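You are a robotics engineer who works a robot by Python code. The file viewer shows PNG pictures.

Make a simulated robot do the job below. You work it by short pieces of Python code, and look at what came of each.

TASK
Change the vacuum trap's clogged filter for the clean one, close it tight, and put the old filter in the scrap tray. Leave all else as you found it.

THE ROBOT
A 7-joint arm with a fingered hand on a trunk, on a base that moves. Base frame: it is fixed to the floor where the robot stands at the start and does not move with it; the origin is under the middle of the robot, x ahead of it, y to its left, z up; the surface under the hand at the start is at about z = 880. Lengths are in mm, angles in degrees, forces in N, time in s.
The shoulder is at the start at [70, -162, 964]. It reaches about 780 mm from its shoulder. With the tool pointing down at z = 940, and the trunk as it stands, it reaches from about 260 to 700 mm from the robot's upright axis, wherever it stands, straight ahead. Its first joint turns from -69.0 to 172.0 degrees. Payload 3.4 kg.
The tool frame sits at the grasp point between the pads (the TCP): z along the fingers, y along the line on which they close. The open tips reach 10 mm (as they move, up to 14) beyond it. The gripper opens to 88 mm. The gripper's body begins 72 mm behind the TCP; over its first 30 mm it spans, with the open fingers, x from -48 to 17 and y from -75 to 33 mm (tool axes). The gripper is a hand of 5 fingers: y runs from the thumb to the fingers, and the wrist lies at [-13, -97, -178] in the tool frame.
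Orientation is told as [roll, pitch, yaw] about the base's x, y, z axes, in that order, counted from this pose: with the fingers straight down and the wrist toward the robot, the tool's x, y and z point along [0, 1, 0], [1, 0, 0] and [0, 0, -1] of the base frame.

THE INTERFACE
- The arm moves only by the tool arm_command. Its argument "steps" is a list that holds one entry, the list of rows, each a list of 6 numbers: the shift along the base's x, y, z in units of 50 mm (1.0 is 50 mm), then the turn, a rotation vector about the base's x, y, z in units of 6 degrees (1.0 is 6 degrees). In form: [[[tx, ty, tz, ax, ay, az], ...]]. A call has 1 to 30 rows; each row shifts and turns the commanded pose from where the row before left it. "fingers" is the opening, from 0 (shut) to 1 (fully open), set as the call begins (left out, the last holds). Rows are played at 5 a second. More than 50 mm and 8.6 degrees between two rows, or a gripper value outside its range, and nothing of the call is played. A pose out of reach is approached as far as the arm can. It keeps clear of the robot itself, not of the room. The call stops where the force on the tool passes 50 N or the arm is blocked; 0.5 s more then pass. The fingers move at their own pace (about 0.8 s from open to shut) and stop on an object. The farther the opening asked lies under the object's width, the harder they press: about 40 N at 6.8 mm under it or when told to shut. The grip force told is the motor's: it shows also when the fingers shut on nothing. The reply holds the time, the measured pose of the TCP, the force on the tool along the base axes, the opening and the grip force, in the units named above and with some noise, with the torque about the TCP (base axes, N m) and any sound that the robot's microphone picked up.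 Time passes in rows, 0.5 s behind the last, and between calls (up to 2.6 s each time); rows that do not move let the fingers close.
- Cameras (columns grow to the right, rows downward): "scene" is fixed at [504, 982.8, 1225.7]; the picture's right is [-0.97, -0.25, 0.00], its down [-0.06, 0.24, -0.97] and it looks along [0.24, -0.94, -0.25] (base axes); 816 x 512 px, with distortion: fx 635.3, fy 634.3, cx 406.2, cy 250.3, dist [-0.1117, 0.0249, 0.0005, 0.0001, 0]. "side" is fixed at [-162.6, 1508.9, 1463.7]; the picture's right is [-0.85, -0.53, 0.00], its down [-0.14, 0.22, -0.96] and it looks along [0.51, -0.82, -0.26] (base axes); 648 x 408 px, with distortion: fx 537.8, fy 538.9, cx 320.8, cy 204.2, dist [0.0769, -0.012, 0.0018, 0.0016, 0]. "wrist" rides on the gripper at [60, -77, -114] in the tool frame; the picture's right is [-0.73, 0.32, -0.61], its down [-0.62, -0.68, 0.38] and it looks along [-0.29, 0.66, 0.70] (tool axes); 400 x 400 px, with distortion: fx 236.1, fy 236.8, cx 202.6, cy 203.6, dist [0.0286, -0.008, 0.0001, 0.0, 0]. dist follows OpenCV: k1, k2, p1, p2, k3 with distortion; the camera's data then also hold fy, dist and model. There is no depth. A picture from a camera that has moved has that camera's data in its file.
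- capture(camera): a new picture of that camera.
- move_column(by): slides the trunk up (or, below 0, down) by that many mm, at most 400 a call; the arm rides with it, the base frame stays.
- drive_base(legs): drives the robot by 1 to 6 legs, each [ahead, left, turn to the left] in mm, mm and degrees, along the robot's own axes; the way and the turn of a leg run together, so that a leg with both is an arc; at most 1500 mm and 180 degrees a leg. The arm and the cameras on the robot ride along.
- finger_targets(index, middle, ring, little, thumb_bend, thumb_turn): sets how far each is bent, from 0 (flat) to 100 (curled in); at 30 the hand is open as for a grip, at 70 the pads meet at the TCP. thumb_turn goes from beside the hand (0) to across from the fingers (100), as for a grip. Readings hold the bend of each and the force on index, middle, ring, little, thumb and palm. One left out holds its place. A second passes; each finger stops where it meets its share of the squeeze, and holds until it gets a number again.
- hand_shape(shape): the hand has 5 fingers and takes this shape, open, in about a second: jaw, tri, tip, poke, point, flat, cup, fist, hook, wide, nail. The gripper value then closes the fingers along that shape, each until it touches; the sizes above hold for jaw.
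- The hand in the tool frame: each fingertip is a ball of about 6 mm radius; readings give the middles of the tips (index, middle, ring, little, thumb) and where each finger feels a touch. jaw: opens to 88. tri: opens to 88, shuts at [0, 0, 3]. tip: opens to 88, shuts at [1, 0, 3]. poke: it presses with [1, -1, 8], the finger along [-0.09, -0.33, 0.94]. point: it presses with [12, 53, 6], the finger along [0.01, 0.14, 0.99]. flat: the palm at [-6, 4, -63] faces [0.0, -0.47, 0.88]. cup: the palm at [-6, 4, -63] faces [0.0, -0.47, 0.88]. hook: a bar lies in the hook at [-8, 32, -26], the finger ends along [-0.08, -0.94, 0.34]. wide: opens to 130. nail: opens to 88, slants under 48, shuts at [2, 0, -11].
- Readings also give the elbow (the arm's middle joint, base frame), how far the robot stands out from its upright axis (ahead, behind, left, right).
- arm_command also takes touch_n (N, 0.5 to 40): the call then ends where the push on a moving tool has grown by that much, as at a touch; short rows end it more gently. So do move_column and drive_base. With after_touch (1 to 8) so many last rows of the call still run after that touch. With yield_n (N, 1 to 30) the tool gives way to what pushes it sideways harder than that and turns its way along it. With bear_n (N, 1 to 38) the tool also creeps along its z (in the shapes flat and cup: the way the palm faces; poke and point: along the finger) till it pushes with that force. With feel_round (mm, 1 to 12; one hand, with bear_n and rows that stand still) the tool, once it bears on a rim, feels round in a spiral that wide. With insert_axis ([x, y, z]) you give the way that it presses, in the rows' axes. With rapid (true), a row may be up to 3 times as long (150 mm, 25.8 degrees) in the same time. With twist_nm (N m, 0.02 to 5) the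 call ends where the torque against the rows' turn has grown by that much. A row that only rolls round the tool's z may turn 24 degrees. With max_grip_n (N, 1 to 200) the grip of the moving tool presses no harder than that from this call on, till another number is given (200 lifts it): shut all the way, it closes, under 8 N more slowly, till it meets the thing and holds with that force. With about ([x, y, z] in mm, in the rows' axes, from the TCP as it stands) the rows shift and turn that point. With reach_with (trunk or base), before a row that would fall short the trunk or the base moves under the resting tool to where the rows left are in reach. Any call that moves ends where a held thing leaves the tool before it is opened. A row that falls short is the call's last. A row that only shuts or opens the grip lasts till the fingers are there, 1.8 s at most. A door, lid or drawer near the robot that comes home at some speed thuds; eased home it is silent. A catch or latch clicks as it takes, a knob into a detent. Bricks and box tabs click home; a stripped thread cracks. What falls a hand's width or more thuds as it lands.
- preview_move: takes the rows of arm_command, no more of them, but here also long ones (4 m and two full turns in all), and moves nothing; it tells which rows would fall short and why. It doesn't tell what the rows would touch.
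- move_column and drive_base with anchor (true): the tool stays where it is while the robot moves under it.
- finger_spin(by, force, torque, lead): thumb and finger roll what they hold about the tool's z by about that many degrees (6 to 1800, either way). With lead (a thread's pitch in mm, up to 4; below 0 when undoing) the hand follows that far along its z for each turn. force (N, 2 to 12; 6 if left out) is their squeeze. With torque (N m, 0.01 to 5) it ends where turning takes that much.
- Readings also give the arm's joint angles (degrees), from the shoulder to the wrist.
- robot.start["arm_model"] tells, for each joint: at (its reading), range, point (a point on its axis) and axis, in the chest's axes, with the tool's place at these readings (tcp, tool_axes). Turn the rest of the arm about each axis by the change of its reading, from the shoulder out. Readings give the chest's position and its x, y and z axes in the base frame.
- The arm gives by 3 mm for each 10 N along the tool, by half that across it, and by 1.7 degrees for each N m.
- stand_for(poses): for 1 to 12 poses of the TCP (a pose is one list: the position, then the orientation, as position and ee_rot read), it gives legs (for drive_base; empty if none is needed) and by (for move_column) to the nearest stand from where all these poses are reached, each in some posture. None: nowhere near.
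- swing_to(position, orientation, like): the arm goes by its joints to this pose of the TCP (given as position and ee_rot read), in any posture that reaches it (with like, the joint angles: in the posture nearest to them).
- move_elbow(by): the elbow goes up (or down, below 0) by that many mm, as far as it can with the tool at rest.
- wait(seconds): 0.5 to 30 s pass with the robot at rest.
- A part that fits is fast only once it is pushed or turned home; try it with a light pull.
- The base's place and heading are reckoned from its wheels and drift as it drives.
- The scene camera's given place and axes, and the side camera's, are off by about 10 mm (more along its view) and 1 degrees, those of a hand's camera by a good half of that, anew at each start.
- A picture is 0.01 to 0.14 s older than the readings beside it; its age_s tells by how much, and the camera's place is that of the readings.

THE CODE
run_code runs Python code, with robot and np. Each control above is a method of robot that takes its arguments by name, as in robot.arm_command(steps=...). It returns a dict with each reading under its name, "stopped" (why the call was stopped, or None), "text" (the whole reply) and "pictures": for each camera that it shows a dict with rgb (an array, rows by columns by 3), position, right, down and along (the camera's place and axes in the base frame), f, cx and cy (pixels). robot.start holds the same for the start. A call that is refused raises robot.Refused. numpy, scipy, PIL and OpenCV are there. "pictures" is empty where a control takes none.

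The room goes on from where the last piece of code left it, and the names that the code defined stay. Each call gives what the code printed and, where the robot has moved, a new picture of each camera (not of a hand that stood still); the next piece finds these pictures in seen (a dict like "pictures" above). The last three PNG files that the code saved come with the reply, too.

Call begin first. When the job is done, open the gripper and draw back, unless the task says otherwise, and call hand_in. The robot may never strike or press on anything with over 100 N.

Request:
begin()

```text
The code runs in /workdir/runs/start0.
t: 0.0
position: [480.1, -240.7, 1024.0]
ee_rot: [0.0, 0.0, 0.1]
contact_force: [0.0, -0.6, 0.3]
moment: [0.02, 0.02, -0.01]
opening: 87.4
finger_force: 0.0
shape: jaw
bend: [30.0, 30.0, 30.0, 30.0, 30.0, 97.0]
finger forces: [0.0, 0.0, 0.0, 0.1, 0.0, 0.1]
fingertips: [[5.2, 48.6, 1.8], [-9.5, 50.4, 2.5], [-22.6, 50.0, -0.1], [-36.3, 48.1, -15.9], [-0.2, -49.5, 1.0]]
joint angles: [142.4, 57.1, -110.7, 102.2, 96.5, -80.8, 43.0]
elbow: [195.3, -408.4, 1109.1]
trunk travel left (down, up): [-450.0, 490.0]
robot x, y, heading: [-0.1, 0.0, -0.3]
stands out: [545.0, 261.0, 261.0, 480.0]
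chest position: [0.2, -1.9, 963.8]
chest axes: [[1.0, 0.0, -0.0005], [0.0, 1.0, 0.0019], [0.0005, -0.0019, 1.0]]
at 0 s; pictures: scene, wrist, side
```

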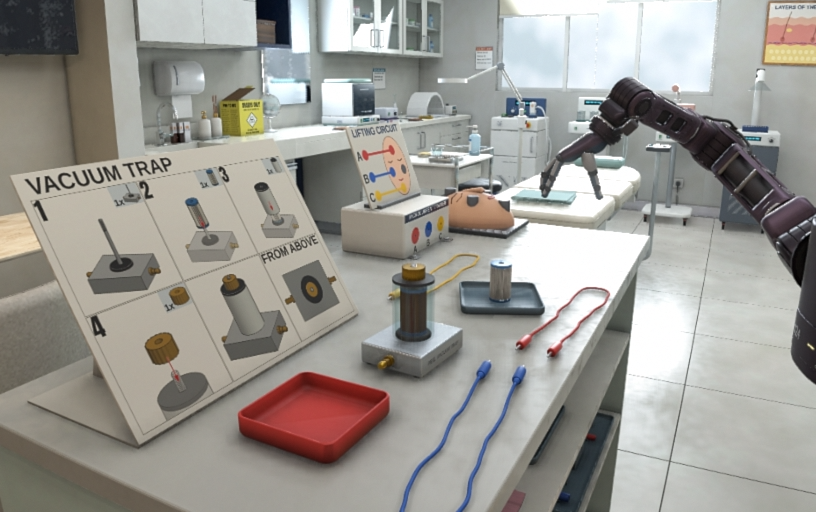

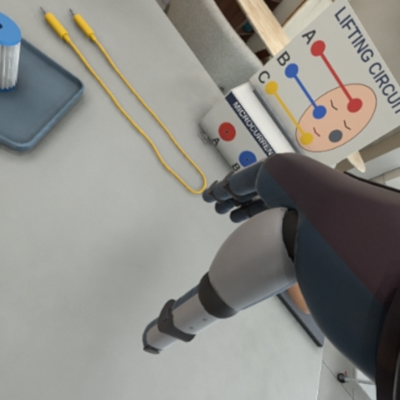

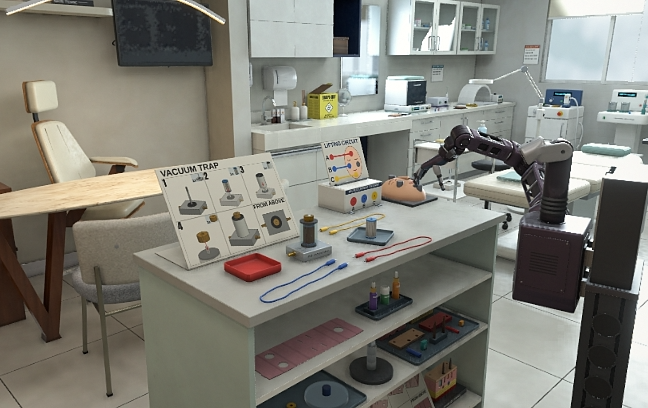

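```python
from PIL import Image
import cv2
print(robot.start.keys())
P=robot.start['pictures']
for k,v in P.items():
    print(k,{a:b for a,b in v.items() if a!='rgb'})
print(robot.start['arm_model'])
def crop(img,box,s,name):
    im=Image.fromarray(img).crop(box)
    im=im.resize((int(im.width*s),int(im.height*s)),Image.LANCZOS)
    im.save(name)
sc=P['scene']['rgb']
crop(sc,(0,130,370,450),3.5,'a.png')
crop(sc,(340,230,560,400),6,'b.png')
crop(P['side']['rgb'],(140,130,450,320),4,'c.png')
```

```text
dict_keys(['stopped', 'text', 't', 'position', 'ee_rot', 'contact_force', 'moment', 'opening', 'finger_force', 'shape', 'bend', 'finger forces', 'fingertips', 'joint angles', 'elbow', 'trunk travel left (down, up)', 'robot x, y, heading', 'stands out', 'chest position', 'chest axes', 'pictures', 'arm_model'])
scene {'position': array([ 504. ,  982.8, 1225.7]), 'right': array([-0.9694, -0.2456,  0.    ]), 'down': array([-0.061 ,  0.2406, -0.9687]), 'along': array([ 0.2379, -0.939 , -0.2482]), 'f': 635.3, 'cx': 406.2, 'cy': 250.3, 'fy': 634.3, 'dist': array([-1.117e-01,  2.490e-02,  5.000e-04,  1.000e-04,  0.000e+00]), 'model': 'radial', 'age_s': 0.103}
wrist {'position': array([ 403.4, -181.5, 1137.1]), 'right': array([ 0.3244, -0.7257,  0.6068]), 'down': array([-0.6811, -0.6243, -0.3826]), 'along': array([ 0.6564, -0.2892, -0.6968]), 'f': 236.1, 'cx': 202.6, 'cy': 203.6, 'fy': 236.8, 'dist': array([ 0.0286, -0.008 ,  0.0001,  0.    ,  0.    ]), 'model': 'radial', 'age_s': 0.115}
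side {'position': array([-162.6, 1508.9, 1463.7]), 'right': array([-0.8466, -0.5322,  0.    ]), 'down': array([-0.1396,  0.222 , -0.965 ]), 'along': array([ 0.5135, -0.817 , -0.2623]), 'f': 537.8, 'cx': 320.8, 'cy': 204.2, 'fy': 538.9, 'dist': array([ 0.0769, -0.012 ,  0.0018,  0.0016,  0.    ]), 'model': 'radial', 'age_s': 0.116}
{'at': [142.36, 57.13, -110.7, 102.24, 96.51, -80.81, 42.98], 'range': [[-66.0, 170.0], [-23.0, 147.0], [-147.0, 147.0], [2.0, 144.0], [-164.0, 164.0], [-81.0, 81.0], [-172.0, 172.0]], 'point': [[69.6, -93.2, 0.2], [69.6, -159.8, 0.3], [100.2, -237.6, 40.3], [193.5, -404.5, 145.2], [263.5, -368.5, 185.2], [382.8, -248.7, 239.3], [415.9, -248.8, 195.4]], 'axis': [[0.0, -1.0, 0.0019], [0.7921, -0.0012, -0.6103], [0.3312, -0.8391, 0.4315], [-0.5598, 0.1934, 0.8058], [0.6721, 0.6747, 0.305], [0.545, -0.7296, 0.4131], [0.6022, -0.0022, -0.7984]], 'slides': [False, False, False, False, False, False, False], 'tcp': [479.8, -236.6, 61.5], 'tool_axes': [[-0.001, 1.0, -0.0035], [1.0, 0.001, 0.0004], [0.0004, -0.0035, -1.0]]}
at 0 s; pictures: a.png, b.png, c.png
```

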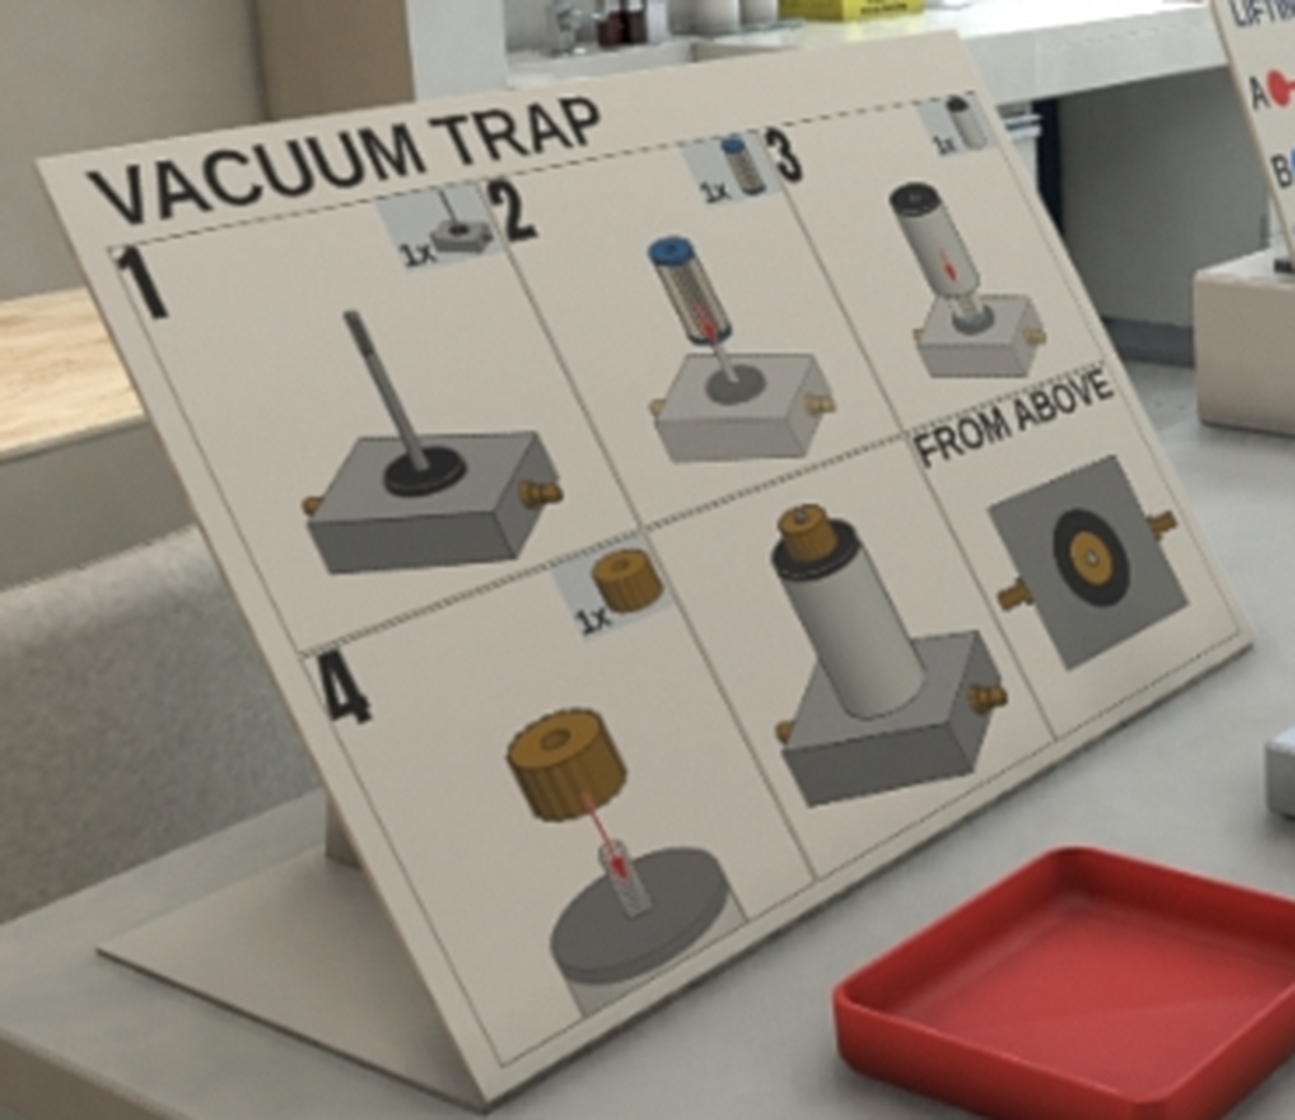

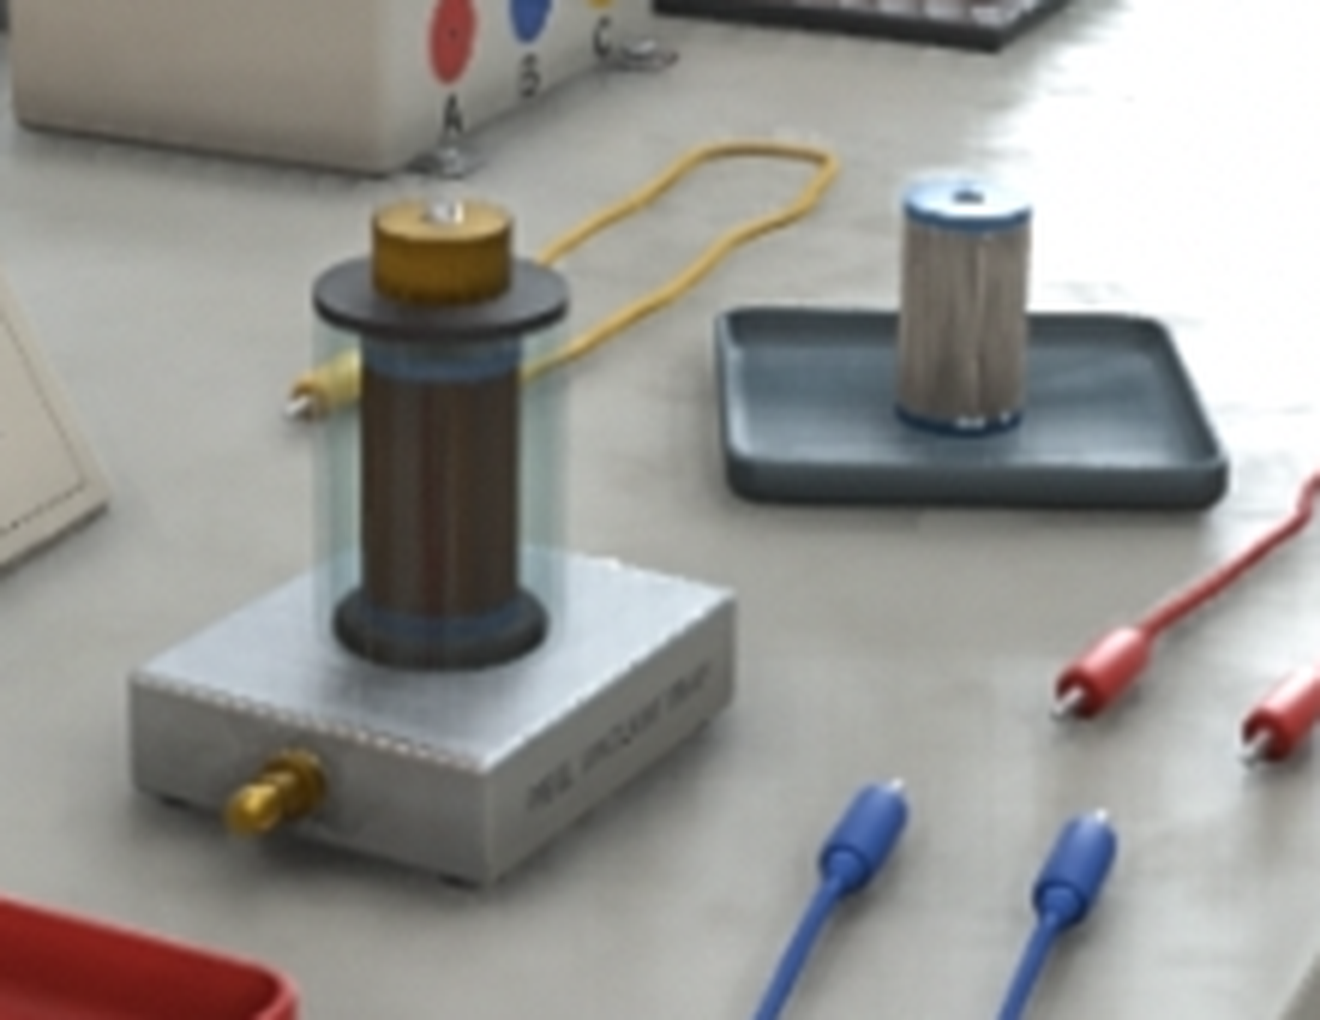

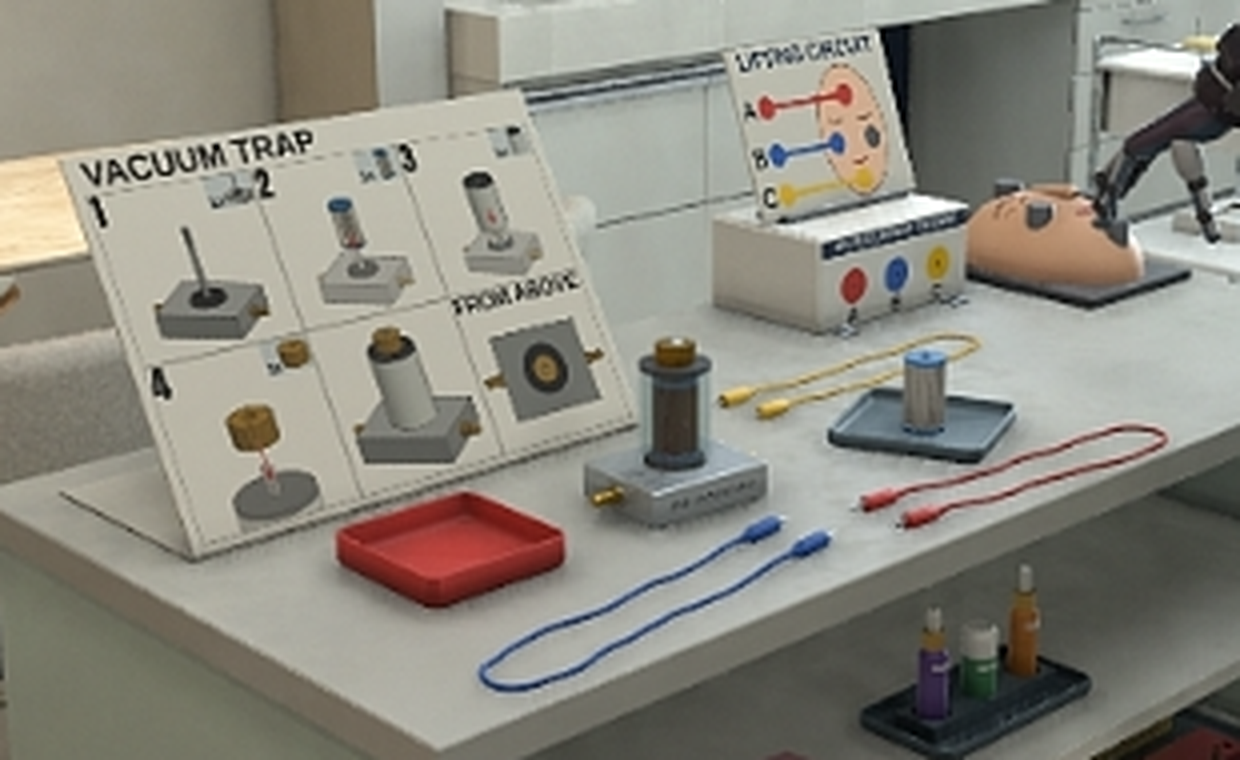

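```python
from scipy.spatial.transform import Rotation as Rot
def K(c): return np.array([[c['f'],0,c['cx']],[0,c.get('fy',c['f']),c['cy']],[0,0,1.]])
def RC(c): return np.array([c['right'],c['down'],c['along']],float)
def ray(c,uv):
    p=cv2.undistortPoints(np.array([[uv]],float),K(c),np.array(c['dist'],float))[0,0]
    d=RC(c).T@np.array([p[0],p[1],1.]); return np.array(c['position'],float),d/np.linalg.norm(d)
def proj(c,X):
    X=np.atleast_2d(np.array(X,float)); Y=(X-c['position'])@RC(c).T
    p,_=cv2.projectPoints(Y,np.zeros(3),np.zeros(3),K(c),np.array(c['dist'],float)); return p[:,0]
def onz(c,uv,z):
    o,d=ray(c,uv); return o+d*(z-o[2])/d[2]
def tri(obs):
    A=np.zeros((3,3));b=np.zeros(3)
    for c,uv in obs:
        o,d=ray(c,uv);M=np.eye(3)-np.outer(d,d);A+=M;b+=M@o
    X=np.linalg.solve(A,b)
    return X,[np.round(proj(c,X)[0]-uv,1) for c,uv in obs]
np.set_printoptions(precision=2,suppress=True)
S=P['scene'];D=P['side'];W=P['wrist']
def s_(u,v): return (340+u/6-.5,230+v/6-.5)
def d_(u,v): return (140+u/4-.5,130+v/4-.5)
print('nut top',tri([(S,s_(443,215)),(D,d_(676,345))]))
print('filt top',tri([(S,s_(967,197)),(D,d_(926,357))]))
print('block corner near',tri([(S,s_(487,768)),(D,d_(655,497))]))
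print('block corner L',tri([(S,s_(130,675)),(D,d_(584,465))]))
print('block corner R',tri([(S,s_(735,592)),(D,d_(768,463))]))
print('block corner bot',tri([(S,s_(487,882)),(D,d_(655,527))]))
for n,uv in dict(redc=(314,420),rl=(240,428),rn=(328,462),rr=(389,413),blue1=(490,362),blue2=(523,367),red1=(516,350),red2=(548,358),trayL=(462,313),trayR=(544,314),boardR=(358,315),boardL=(138,447),edge1=(530,470),edge2=(650,240),yel=(388,298)).items():
    print(n,onz(S,uv,880))
```

```text
nut top (array([ 686.21,  227.29, 1008.61]), [array([-0.1, -1.3]), array([0. , 0.6])])
filt top (array([598.57, -11.7 , 953.47]), [array([-0. , -0.5]), array([0. , 0.3])])
block corner near (array([659.58, 297.18, 915.44]), [array([ 0.2, -2. ]), array([-0.1,  0.8])])
block corner L (array([744.07, 267.48, 914.8 ]), [array([ 0.2, -1.9]), array([-0.1,  0.8])])
block corner R (array([627.11, 192.4 , 916.13]), [array([ 0.1, -1.6]), array([-0.1,  0.7])])
block corner bot (array([658.67, 299.47, 892.54]), [array([ 0.4, -2.6]), array([-0.3,  1.1])])
redc [750.45 414.74 880.  ]
rl [819.58 451.54 880.  ]
rn [707.03 486.47 880.  ]
rr [676.41 379.29 880.  ]
blue1 [585.2  217.53 880.  ]
blue2 [542.04 223.11 880.  ]
red1 [555.45 169.96 880.  ]
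red2 [511.7  187.06 880.  ]
trayL [651.23  41.72 880.  ]
trayR [524.13  15.52 880.  ]
boardR [808.05  90.85 880.  ]
boardL [900.9  514.79 880.  ]
edge1 [518.2  453.32 880.  ]
edge2 [ 296.57 -564.23  880.  ]
yel [785.11  -1.09 880.  ]
at 0 s; pictures: none, as the robot has not moved
```

```python
from scipy.optimize import least_squares
AM=robot.start['arm_model']
q0=np.array(AM['at']);QR=np.array(AM['range']);PT=np.array(AM['point']);AX=np.array(AM['axis']);AX/=np.linalg.norm(AX,axis=1)[:,None]
T0=np.array(AM['tcp']);TA=np.array(AM['tool_axes']).T
R0=np.array([[0,1,0],[1,0,0],[0,0,-1.]]).T
def Rrpy(rpy): return Rot.from_euler('xyz',rpy,degrees=True).as_matrix()@R0
def rpyR(R): return Rot.from_matrix(R@R0.T).as_euler('xyz',degrees=True)
def fk(q):
    R=np.eye(3);t=np.zeros(3);pts=[]
    for i in range(7):
        pts.append(R@PT[i]+t)
        Ri=Rot.from_rotvec(AX[i]*np.radians(q[i]-q0[i])).as_matrix()
        ti=PT[i]-Ri@PT[i]
        t=R@ti+t;R=R@Ri
    return R@T0+t,R@TA,np.array(pts)
QM=QR.mean(1);QH=(QR[:,1]-QR[:,0])/2
def ik(p,R,qi=None):
    def f(q):
        a,b,_=fk(q)
        return np.r_[(a-p),Rot.from_matrix(b@R.T).as_rotvec()*300,0.5*((q-QM)/QH)**3]
    r=least_squares(f,np.clip(q0 if qi is None else qi,QR[:,0]+1,QR[:,1]-1),bounds=(QR[:,0],QR[:,1]),max_nfev=60)
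    return r.x,np.linalg.norm(r.fun[:6])
import time
t=time.time()
for H in (1100,1200,1300):
  for (x,y) in ((520,-130),(520,-30),(520,-230)):
    for yaw in (0,25):
        o=[]
        for z in (900,1000,1100):
            q,e=ik(np.array([x,y,z-H]),Rrpy([0,0,yaw]))
            o.append((round(e,1),int(np.min(QH-abs(q-QM))),int(np.argmin(QH-abs(q-QM)))))
        print(H,x,y,yaw,o,q.round(0))
print(time.time()-t)
```

```text
1100 520 -130 0 [(np.float64(0.0), 17, 5), (np.float64(0.0), 16, 5), (np.float64(0.0), 13, 5)] [ 136.   41. -117.  104.   92.  -68.   62.]
1100 520 -130 25 [(np.float64(0.0), 25, 5), (np.float64(0.0), 22, 5), (np.float64(0.0), 16, 5)] [ 127.   47. -106.  101.   99.  -64.   30.]
1100 520 -30 0 [(np.float64(0.0), 17, 5), (np.float64(0.0), 18, 5), (np.float64(0.0), 15, 5)] [ 136.   24. -117.  100.   95.  -66.   73.]
1100 520 -30 25 [(np.float64(0.0), 29, 5), (np.float64(0.0), 23, 5), (np.float64(0.0), 19, 5)] [ 127.   32. -106.   99.   97.  -62.   43.]
1100 520 -230 0 [(np.float64(0.0), 19, 5), (np.float64(0.0), 15, 5), (np.float64(0.0), 10, 5)] [ 135.   55. -115.  102.   91.  -71.   46.]
1100 520 -230 25 [(np.float64(0.0), 28, 5), (np.float64(0.0), 20, 5), (np.float64(0.0), 13, 5)] [ 127.   59. -106.   96.  103.  -68.   12.]
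1200 520 -130 0 [(np.float64(0.0), 18, 5), (np.float64(0.0), 17, 5), (np.float64(0.0), 16, 5)] [ 122.   44. -116.  114.   74.  -65.   74.]
1200 520 -130 25 [(np.float64(0.0), 36, 5), (np.float64(0.0), 25, 5), (np.float64(0.0), 22, 5)] [ 111.   52. -102.  110.   82.  -59.   38.]
1200 520 -30 0 [(np.float64(0.0), 17, 5), (np.float64(0.0), 17, 5), (np.float64(0.0), 18, 5)] [ 124.   26. -118.  109.   77.  -63.   87.]
1200 520 -30 25 [(np.float64(0.0), 31, 5), (np.float64(0.0), 29, 5), (np.float64(0.0), 23, 5)] [ 114.   35. -106.  108.   79.  -58.   54.]
1200 520 -230 0 [(np.float64(0.0), 25, 5), (np.float64(0.0), 19, 5), (np.float64(0.0), 15, 5)] [ 117.   61. -110.  111.   75.  -66.   54.]
1200 520 -230 25 [(np.float64(0.0), 35, 5), (np.float64(0.0), 28, 5), (np.float64(0.0), 20, 5)] [108.  65. -98. 105.  89. -61.  17.]
1300 520 -130 0 [(np.float64(0.0), 22, 5), (np.float64(0.0), 18, 5), (np.float64(0.0), 17, 5)] [ 104.   46. -113.  116.   55.  -64.   81.]
1300 520 -130 25 [(np.float64(0.0), 38, 5), (np.float64(0.0), 36, 5), (np.float64(0.0), 25, 5)] [ 91.  53. -96. 112.  65. -55.  42.]
1300 520 -30 0 [(np.float64(0.0), 17, 5), (np.float64(0.0), 17, 5), (np.float64(0.0), 17, 5)] [ 109.   26. -119.  111.   59.  -63.   97.]
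1300 520 -30 25 [(np.float64(0.0), 36, 5), (np.float64(0.0), 31, 5), (np.float64(0.0), 29, 5)] [ 103.   34. -112.  110.   61.  -51.   64.]
1300 520 -230 0 [(np.float64(0.0), 32, 5), (np.float64(0.0), 25, 5), (np.float64(0.0), 19, 5)] [  95.   63. -101.  113.   58.  -61.   60.]
1300 520 -230 25 [(np.float64(0.0), 43, 5), (np.float64(0.0), 35, 5), (np.float64(0.0), 28, 5)] [ 84.  66. -87. 107.  75. -53.  20.]
7.102627277374268
at 0 s; pictures: none, as the robot has not moved
```

```python
def show(r,keys=('stopped','t','position','ee_rot','contact_force','moment','opening','finger_force')):
    print({k:r.get(k) for k in keys})
r=robot.move_column(by=270);print(r['text'])
r=robot.drive_base(legs=[[0,0,-12],[0,450,0]]);print(r['text'])
```

```text
t: 4.0
position: [480.2, -241.4, 1293.4]
ee_rot: [0.1, 0.1, 0.1]
contact_force: [0.8, -0.3, -0.3]
moment: [0.02, -0.01, 0.0]
opening: 87.4
finger_force: 0.2
shape: jaw
bend: [30.0, 30.0, 30.0, 30.0, 30.0, 97.0]
finger forces: [0.0, 0.0, 0.0, 0.0, 0.0, 0.0]
fingertips: [[5.2, 48.6, 1.8], [-9.5, 50.4, 2.5], [-22.6, 50.0, -0.1], [-36.3, 48.1, -15.9], [-0.2, -49.5, 1.0]]
joint angles: [142.4, 57.1, -110.6, 102.2, 96.6, -81.0, 43.0]
elbow: [193.9, -406.1, 1376.7]
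trunk travel left (down, up): [-720.0, 220.0]
robot x, y, heading: [-0.1, 0.0, -0.3]
stands out: [544.0, 261.0, 261.0, 481.0]
chest position: [0.4, -1.7, 1231.7]
chest axes: [[1.0, 0.0, -0.0005], [0.0, 1.0, 0.002], [0.0005, -0.002, 1.0]]
t: 7.8
position: [514.7, 109.2, 1293.9]
ee_rot: [0.1, 0.1, -12.0]
contact_force: [0.0, 0.3, -0.4]
moment: [0.0, -0.02, -0.03]
opening: 87.4
finger_force: 0.1
shape: jaw
bend: [30.0, 30.0, 30.0, 30.0, 30.0, 97.0]
finger forces: [0.0, 0.0, 0.0, 0.0, 0.1, 0.0]
fingertips: [[5.2, 48.6, 1.8], [-9.5, 50.4, 2.5], [-22.6, 50.0, -0.1], [-36.3, 48.1, -15.9], [-0.2, -49.5, 1.0]]
joint angles: [142.4, 56.9, -110.5, 101.9, 96.7, -81.0, 42.9]
elbow: [198.5, 6.1, 1375.7]
trunk travel left (down, up): [-718.0, 222.0]
robot x, y, heading: [95.4, 443.4, -12.3]
stands out: [545.0, 261.0, 261.0, 479.0]
chest position: [93.6, 442.5, 1231.6]
chest axes: [[0.978, -0.2088, -0.0005], [0.2088, 0.9779, 0.0013], [0.0002, -0.0014, 1.0]]
at 8 s; pictures: scene, wrist, side
```

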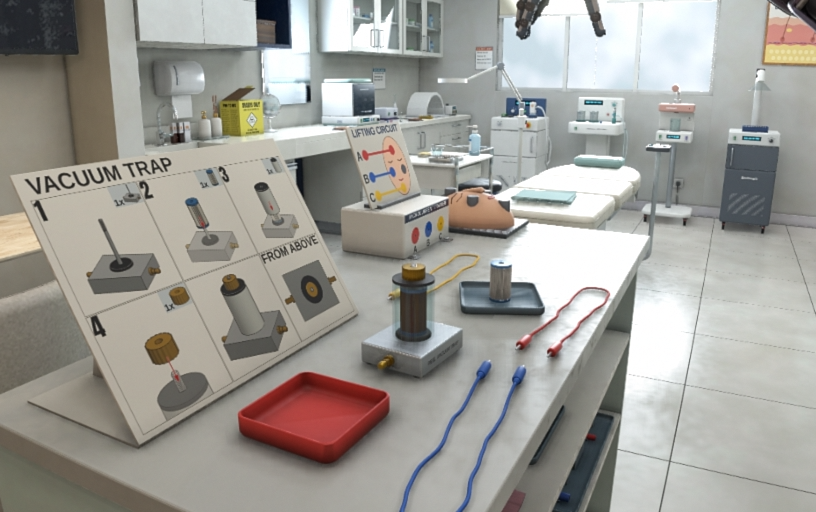

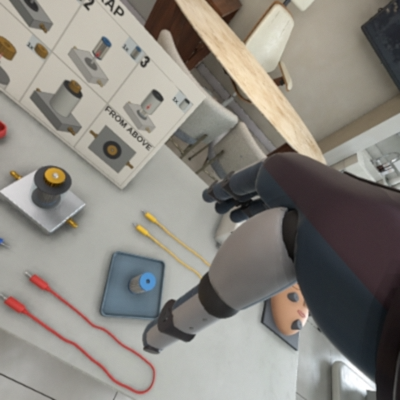

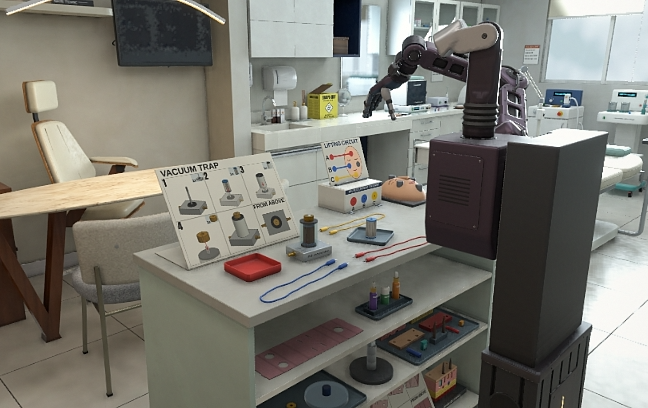

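```python
W=seen['wrist']
print('nut',tri([(S,s_(443,215)),(D,d_(676,345)),(W,(54,175))]))
print('filter',tri([(S,s_(967,197)),(D,d_(926,357)),(W,(147,281))]))
n_=np.array([np.cos(np.radians(12)),-np.sin(np.radians(12)),0]);t_=np.array([-n_[1],n_[0],0])
for uv in ((0,330),(60,366),(115,394)):
    X=onz(W,uv,880);print(X,X@n_)
r=robot.drive_base(legs=[[70,0,0]]);print(r['text'])
```

```text
nut (array([ 681.43,  231.51, 1008.59]), [array([ 2.8, -0.2]), array([0.6, 1.2]), array([ 1.4, -3.6])])
filter (array([591.71,   0.72, 956.43]), [array([3.5, 0. ]), array([0.2, 0.7]), array([ 1.2, -3.4])])
[461.9  179.36 880.  ] 414.5148665608859
[430.94  73.6  880.  ] 406.219567844298
[405.52 -35.18 880.  ] 403.97282291838104
t: 9.6
position: [582.4, 91.7, 1294.1]
ee_rot: [0.2, 0.0, -12.1]
contact_force: [-0.2, 0.5, -0.6]
moment: [-0.01, -0.01, -0.02]
opening: 87.8
finger_force: 0.2
shape: jaw
bend: [30.0, 30.0, 30.0, 30.0, 30.0, 97.0]
finger forces: [0.0, 0.1, 0.1, 0.0, 0.0, 0.0]
fingertips: [[5.2, 48.6, 1.8], [-9.5, 50.4, 2.5], [-22.6, 50.0, -0.1], [-36.3, 48.1, -15.9], [-0.2, -49.5, 1.0]]
joint angles: [142.3, 56.9, -110.5, 101.9, 96.7, -81.0, 42.8]
elbow: [266.5, -8.4, 1376.5]
trunk travel left (down, up): [-718.0, 222.0]
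robot x, y, heading: [165.0, 431.0, -12.2]
stands out: [544.0, 261.0, 261.0, 480.0]
chest position: [163.2, 426.2, 1232.9]
chest axes: [[0.9774, -0.2114, 0.0001], [0.2114, 0.9774, 0.002], [-0.0005, -0.0019, 1.0]]
at 10 s; pictures: scene, wrist, side
```

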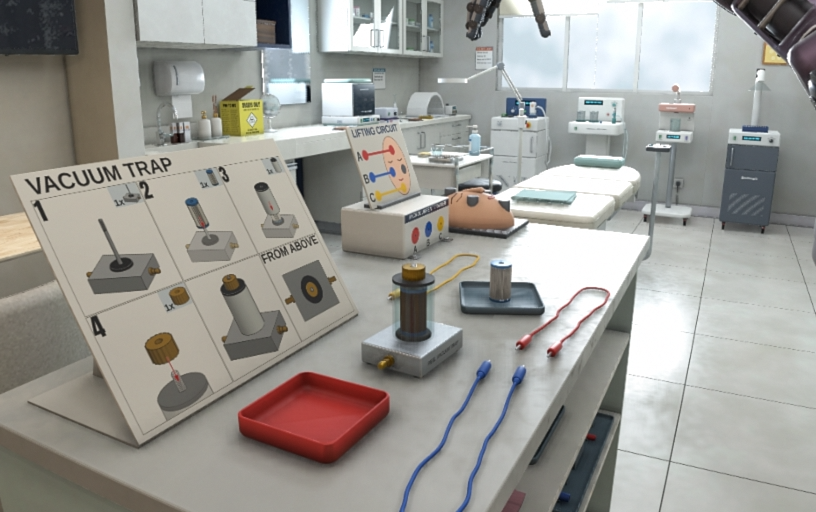

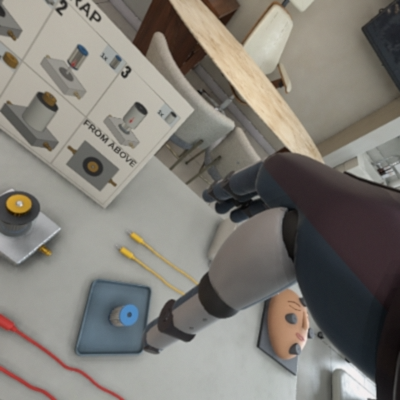

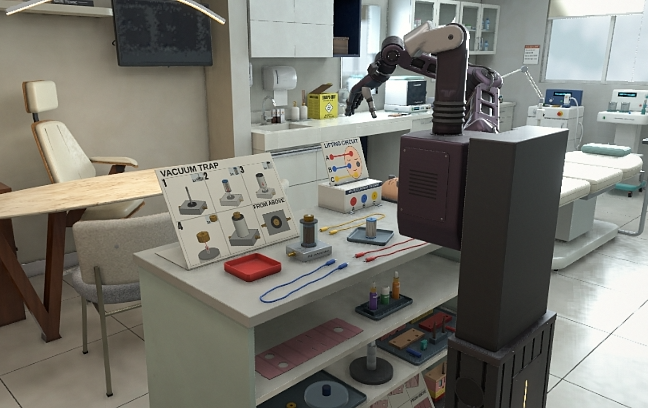

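```python
LOG=[]
def state():
    return robot.wait(seconds=0.5)
def rows_to(p0,Ra,p,R,step=30,astep=6):
    d=np.array(p,float)-p0; rv=Rot.from_matrix(R@Ra.T).as_rotvec(degrees=True)
    n=int(max(1,np.ceil(np.linalg.norm(d)/step),np.ceil(np.linalg.norm(rv)/astep)))
    return [list(map(float,np.r_[d/n/50,rv/n/6]))]*n
cur={}
def upd(r):
    cur['p']=np.array(r['position'],float);cur['R']=Rrpy(r['ee_rot']);cur['r']=r;return r
def goto(p,rpy=None,step=30,astep=6,fix=True,**kw):
    R=cur['R'] if rpy is None else Rrpy(rpy)
    rows=rows_to(cur['p'],cur['R'],p,R,step,astep)
    while rows:
        r=upd(robot.arm_command(steps=[rows[:30]],**kw));rows=rows[30:]
        if r['stopped']: print('STOP',r['stopped']);return r
    if fix:
        r=upd(state())
        e=np.linalg.norm(cur['p']-p);ea=np.linalg.norm(Rot.from_matrix(R@cur['R'].T).as_rotvec(degrees=True))
        if 0.6<e<8 or (0.4<ea<5 and e<8):
            r=upd(robot.arm_command(steps=[rows_to(cur['p'],cur['R'],p,R,step,astep)+[[0]*6]],**kw))
    return r
def rel(d,step=10,**kw):
    d=np.array(d,float);n=int(max(1,np.ceil(np.linalg.norm(d)/step)))
    return upd(robot.arm_command(steps=[[list(map(float,np.r_[d/n/50,0,0,0]))]*n],**kw))
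def cap(cam='wrist'):
    r=robot.capture(camera=cam);c=r['pictures'][cam]
    c['tp']=np.array(r['position']) if 'position' in r else None
    c['trpy']=r.get('ee_rot');c['r']={k:v for k,v in r.items() if k!='pictures'}
    return c
upd(r)
YAW=13
r=goto([670,225,1130],[0,0,YAW]);print(r['text'])
r=upd(robot.hand_shape(shape='tip'));print(r['text'])
c=cap();print(c['r'])
crop(c['rgb'],(0,0,400,400),2.5,'a.png')
```

```text
t: 13.3
position: [670.3, 225.4, 1128.7]
ee_rot: [-0.5, 0.1, 13.3]
contact_force: [-0.1, -0.6, 0.2]
moment: [0.0, 0.01, 0.02]
opening: 87.8
finger_force: 0.0
shape: jaw
bend: [30.0, 30.0, 30.0, 30.0, 30.0, 97.0]
finger forces: [0.0, 0.1, 0.0, 0.0, 0.0, 0.1]
fingertips: [[5.2, 48.6, 1.8], [-9.5, 50.4, 2.5], [-22.6, 50.0, -0.1], [-36.3, 48.1, -15.9], [-0.2, -49.5, 1.0]]
joint angles: [118.6, 41.4, -114.3, 105.4, 84.5, -51.1, 42.8]
elbow: [378.4, 27.7, 1340.9]
joints allow a turn about the tool's z of: [100.0, -80.0]
trunk travel left (down, up): [-718.0, 222.0]
robot x, y, heading: [165.0, 431.0, -12.2]
stands out: [605.0, 261.0, 261.0, 421.0]
chest position: [165.0, 426.8, 1233.2]
chest axes: [[0.9774, -0.2114, -0.0009], [0.2115, 0.9774, 0.0017], [0.0005, -0.0018, 1.0]]
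t: 14.2
position: [670.8, 224.2, 1128.2]
ee_rot: [-0.5, 0.1, 13.2]
contact_force: [-0.1, 0.5, -0.1]
moment: [0.01, 0.01, 0.02]
opening: 86.0
finger_force: 0.1
shape: tip
bend: [31.0, 90.0, 92.0, 93.0, 33.0, 97.0]
finger forces: [0.1, 0.1, 0.0, 0.1, 0.0, 0.0]
fingertips: [[0.0, 47.9, 1.8], [-8.3, -2.3, -36.4], [-20.9, -5.0, -42.5], [-31.1, -7.9, -48.7], [-0.2, -49.5, 1.0]]
joint angles: [118.5, 41.4, -114.3, 105.3, 84.5, -51.0, 42.8]
elbow: [376.6, 29.1, 1342.4]
trunk travel left (down, up): [-718.0, 222.0]
robot x, y, heading: [165.0, 431.0, -12.2]
stands out: [591.0, 261.0, 261.0, 421.0]
chest position: [165.0, 426.9, 1233.2]
chest axes: [[0.9774, -0.2114, -0.0009], [0.2115, 0.9774, 0.0015], [0.0005, -0.0017, 1.0]]
{'stopped': None, 'text': 'taken', 'taken': ''}
at 14 s; pictures: scene, wrist, side, a.png
```

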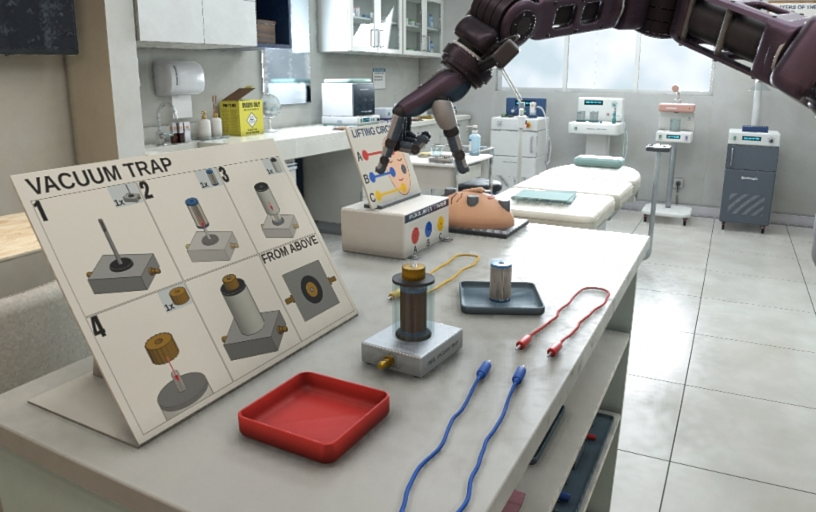

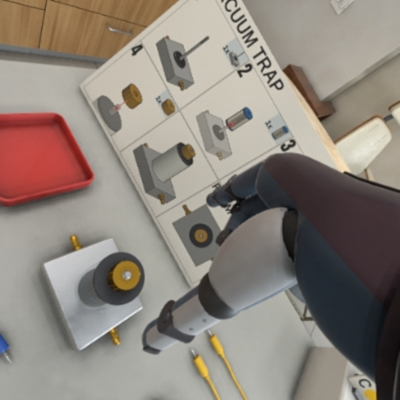

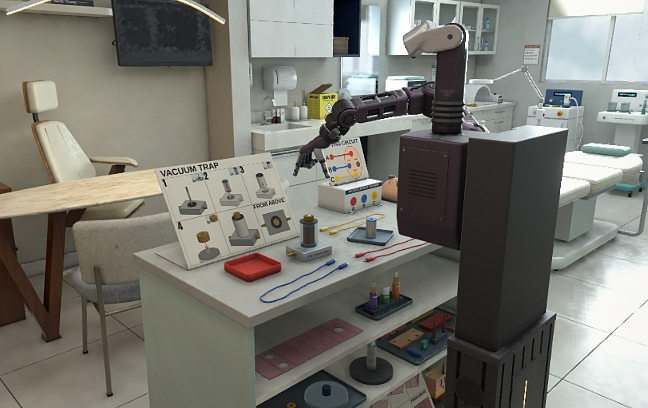

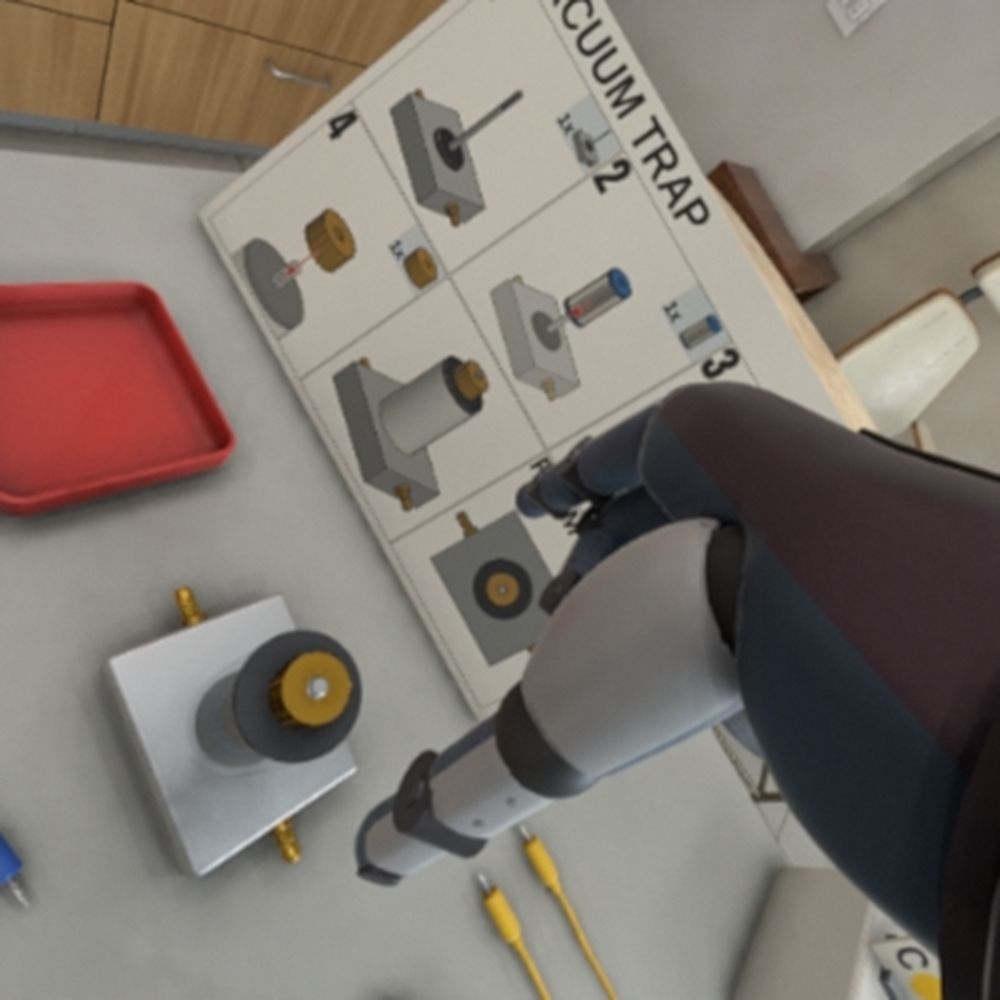

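```python
V=[]
def view():
    r=upd(state());c=cap();c['tp']=cur['p'].copy();c['tR']=cur['R'].copy();c['ft']=np.array(r['fingertips']);c['S']=cap('scene');V.append(c);return c
view()
poses=[([680,228,1065],[0,0,13]),([680,228,1065],[0,0,45]),([675,235,1075],[0,0,75]),([675,225,1065],[0,0,-15]),([620,200,1060],[0,0,13]),([660,170,1075],[0,12,30]),([640,260,1080],[0,-10,5]),([600,120,1090],[0,0,30]),([590,20,1050],[0,0,13]),([590,0,1020],[0,0,40])]
for p,a in poses:
    r=goto(p,a,fix=False);view();print(cur['p'],cur['r']['ee_rot'],cur['r']['joint angles'])
def sheet(ims,name,cols=4,s=1):
    h,w=ims[0].shape[:2];rows=(len(ims)+cols-1)//cols
    o=np.zeros((rows*h,cols*w,3),np.uint8)
    for i,m in enumerate(ims): o[i//cols*h:(i//cols+1)*h,i%cols*w:(i%cols+1)*w]=m
    im=Image.fromarray(o)
    if s!=1: im=im.resize((int(im.width*s),int(im.height*s)),Image.LANCZOS)
    im.save(name)
sheet([v['rgb'] for v in V],'a.png')
```

```text
[ 678.9  229.4 1062.5] [0.2, -0.2, 12.7] [111.4, 40.0, -117.9, 105.8, 73.3, -44.7, 50.8]
[ 680.4  226.8 1066.4] [0.2, 0.0, 45.1] [103.8, 42.1, -108.7, 92.9, 107.8, -43.9, -13.0]
[ 673.4  235.5 1075.6] [0.0, -0.2, 75.3] [95.7, 37.4, -95.6, 78.8, 123.8, -64.3, -53.5]
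[ 676.9  225.2 1064.7] [0.0, 0.1, -15.0] [113.9, 33.8, -119.9, 108.3, 64.9, -61.5, 86.6]
[ 618.7  200.4 1059.9] [-0.1, -0.1, 13.0] [117.5, 50.4, -124.0, 119.4, 68.2, -44.8, 54.3]
[ 660.3  167.8 1074. ] [0.0, 12.3, 30.0] [112.7, 42.7, -117.3, 91.9, 105.6, -53.7, 1.7]
[ 638.8  259.8 1082.1] [-0.4, -10.0, 4.7] [114.3, 41.6, -117.7, 125.1, 48.5, -56.2, 84.5]
[ 597.7  120.2 1088.5] [0.5, -0.2, 30.2] [119.2, 64.9, -120.2, 109.1, 102.5, -45.9, -3.0]
[ 592.4   18.4 1048.6] [-0.4, -0.1, 13.3] [115.2, 73.0, -121.9, 102.3, 93.8, -44.0, 2.0]
[ 591.1    4.6 1021.7] [0.0, 0.1, 39.8] [105.7, 69.2, -117.3, 85.4, 124.8, -50.9, -50.6]
at 36 s; pictures: scene, wrist, side, a.png
```

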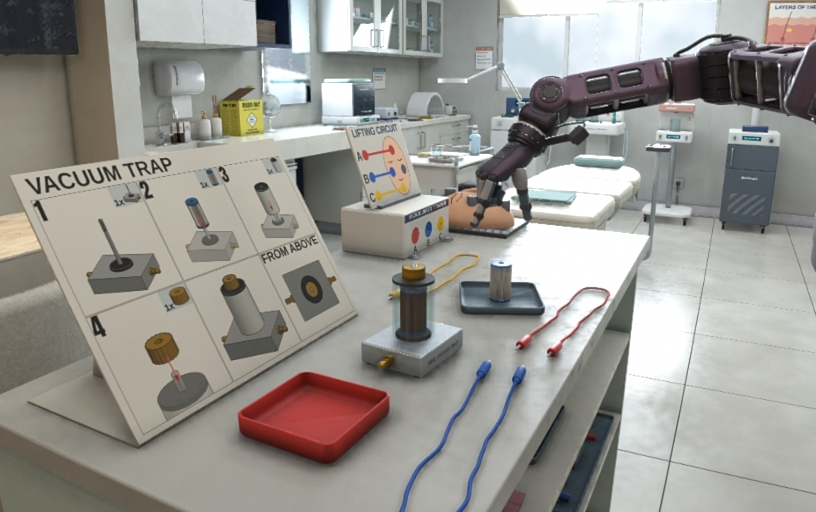

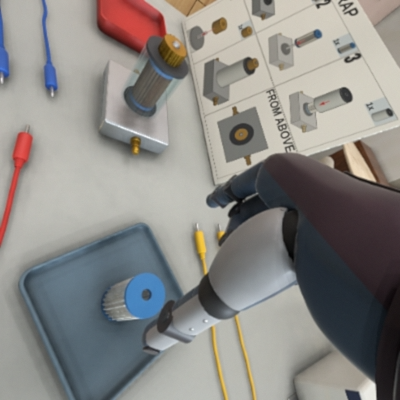

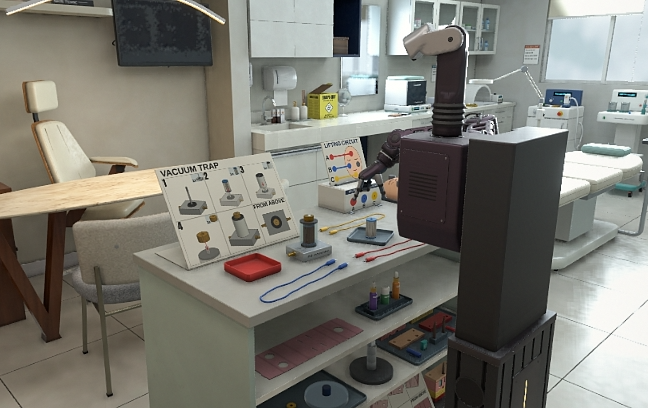

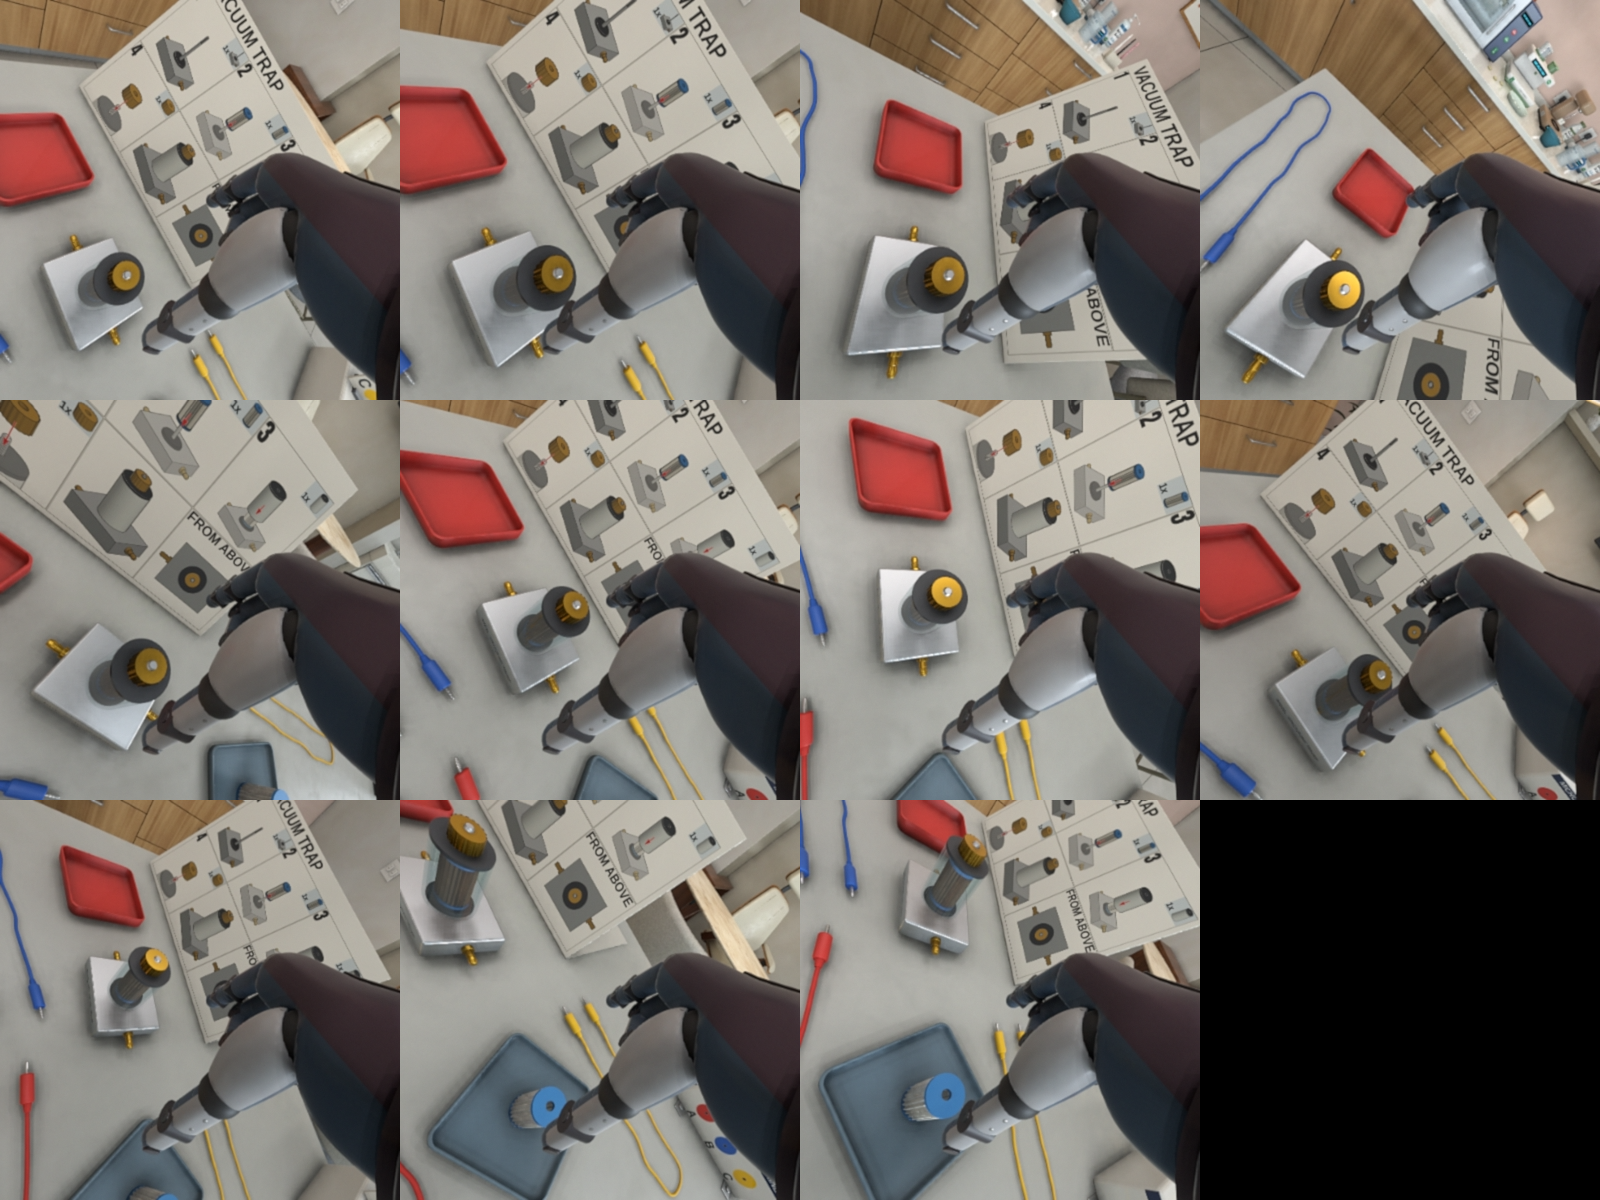

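```python
# nominal mount
Ms=[(v['tR'].T@(v['position']-v['tp']), v['tR'].T@RC(v).T) for v in V]
mp=np.mean([m[0] for m in Ms],0);mR=Rot.from_matrix([m[1] for m in Ms]).mean().as_matrix()
print(mp,np.std([m[0] for m in Ms],0));print(mR.T)
hm=np.full((400,400),255,np.uint8)
cv2.fillPoly(hm,[np.array([(135,360),(135,320),(195,270),(215,225),(198,195),(255,155),(285,145),(400,175),(400,400),(370,400),(295,295),(195,345),(160,362)])],0)
sift=cv2.SIFT_create(contrastThreshold=0.02)
def feats(v,mask=hm):
    g=cv2.cvtColor(v['rgb'],cv2.COLOR_RGB2GRAY);g=cv2.resize(g,None,fx=2,fy=2,interpolation=cv2.INTER_CUBIC)
    k,d=sift.detectAndCompute(g,cv2.resize(mask,None,fx=2,fy=2,interpolation=cv2.INTER_NEAREST))
    return (np.array([x.pt for x in k])-0.25+0.5)/2-0.5,d
F=[feats(v) for v in V]
bf=cv2.BFMatcher()
par={}
def find(a):
    while par.setdefault(a,a)!=a: a=par[a]
    return a
for i in range(len(V)):
    for j in range(i+1,len(V)):
        for m,n in bf.knnMatch(F[i][1],F[j][1],k=2):
            if m.distance<0.7*n.distance:
                X,e=tri([(V[i],F[i][0][m.queryIdx]),(V[j],F[j][0][m.trainIdx])])
                if np.abs(e).max()<5 and (X-V[i]['position'])@V[i]['along']>80:
                    par[find((i,m.queryIdx))]=find((j,m.trainIdx))
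G={}
for a in list(par): G.setdefault(find(a),[]).append(a)
TR=[g for g in G.values() if len(g)>=3 and len(set(a[0] for a in g))==len(g)]
print(len(TR),sum(len(g) for g in TR))
```

```text
[  59.03  -77.27 -113.03] [0.78 0.97 0.7 ]
[[-0.73  0.32 -0.61]
 [-0.62 -0.68  0.38]
 [-0.29  0.66  0.7 ]]
509 2227
at 36 s; pictures: none, as the robot has not moved
```

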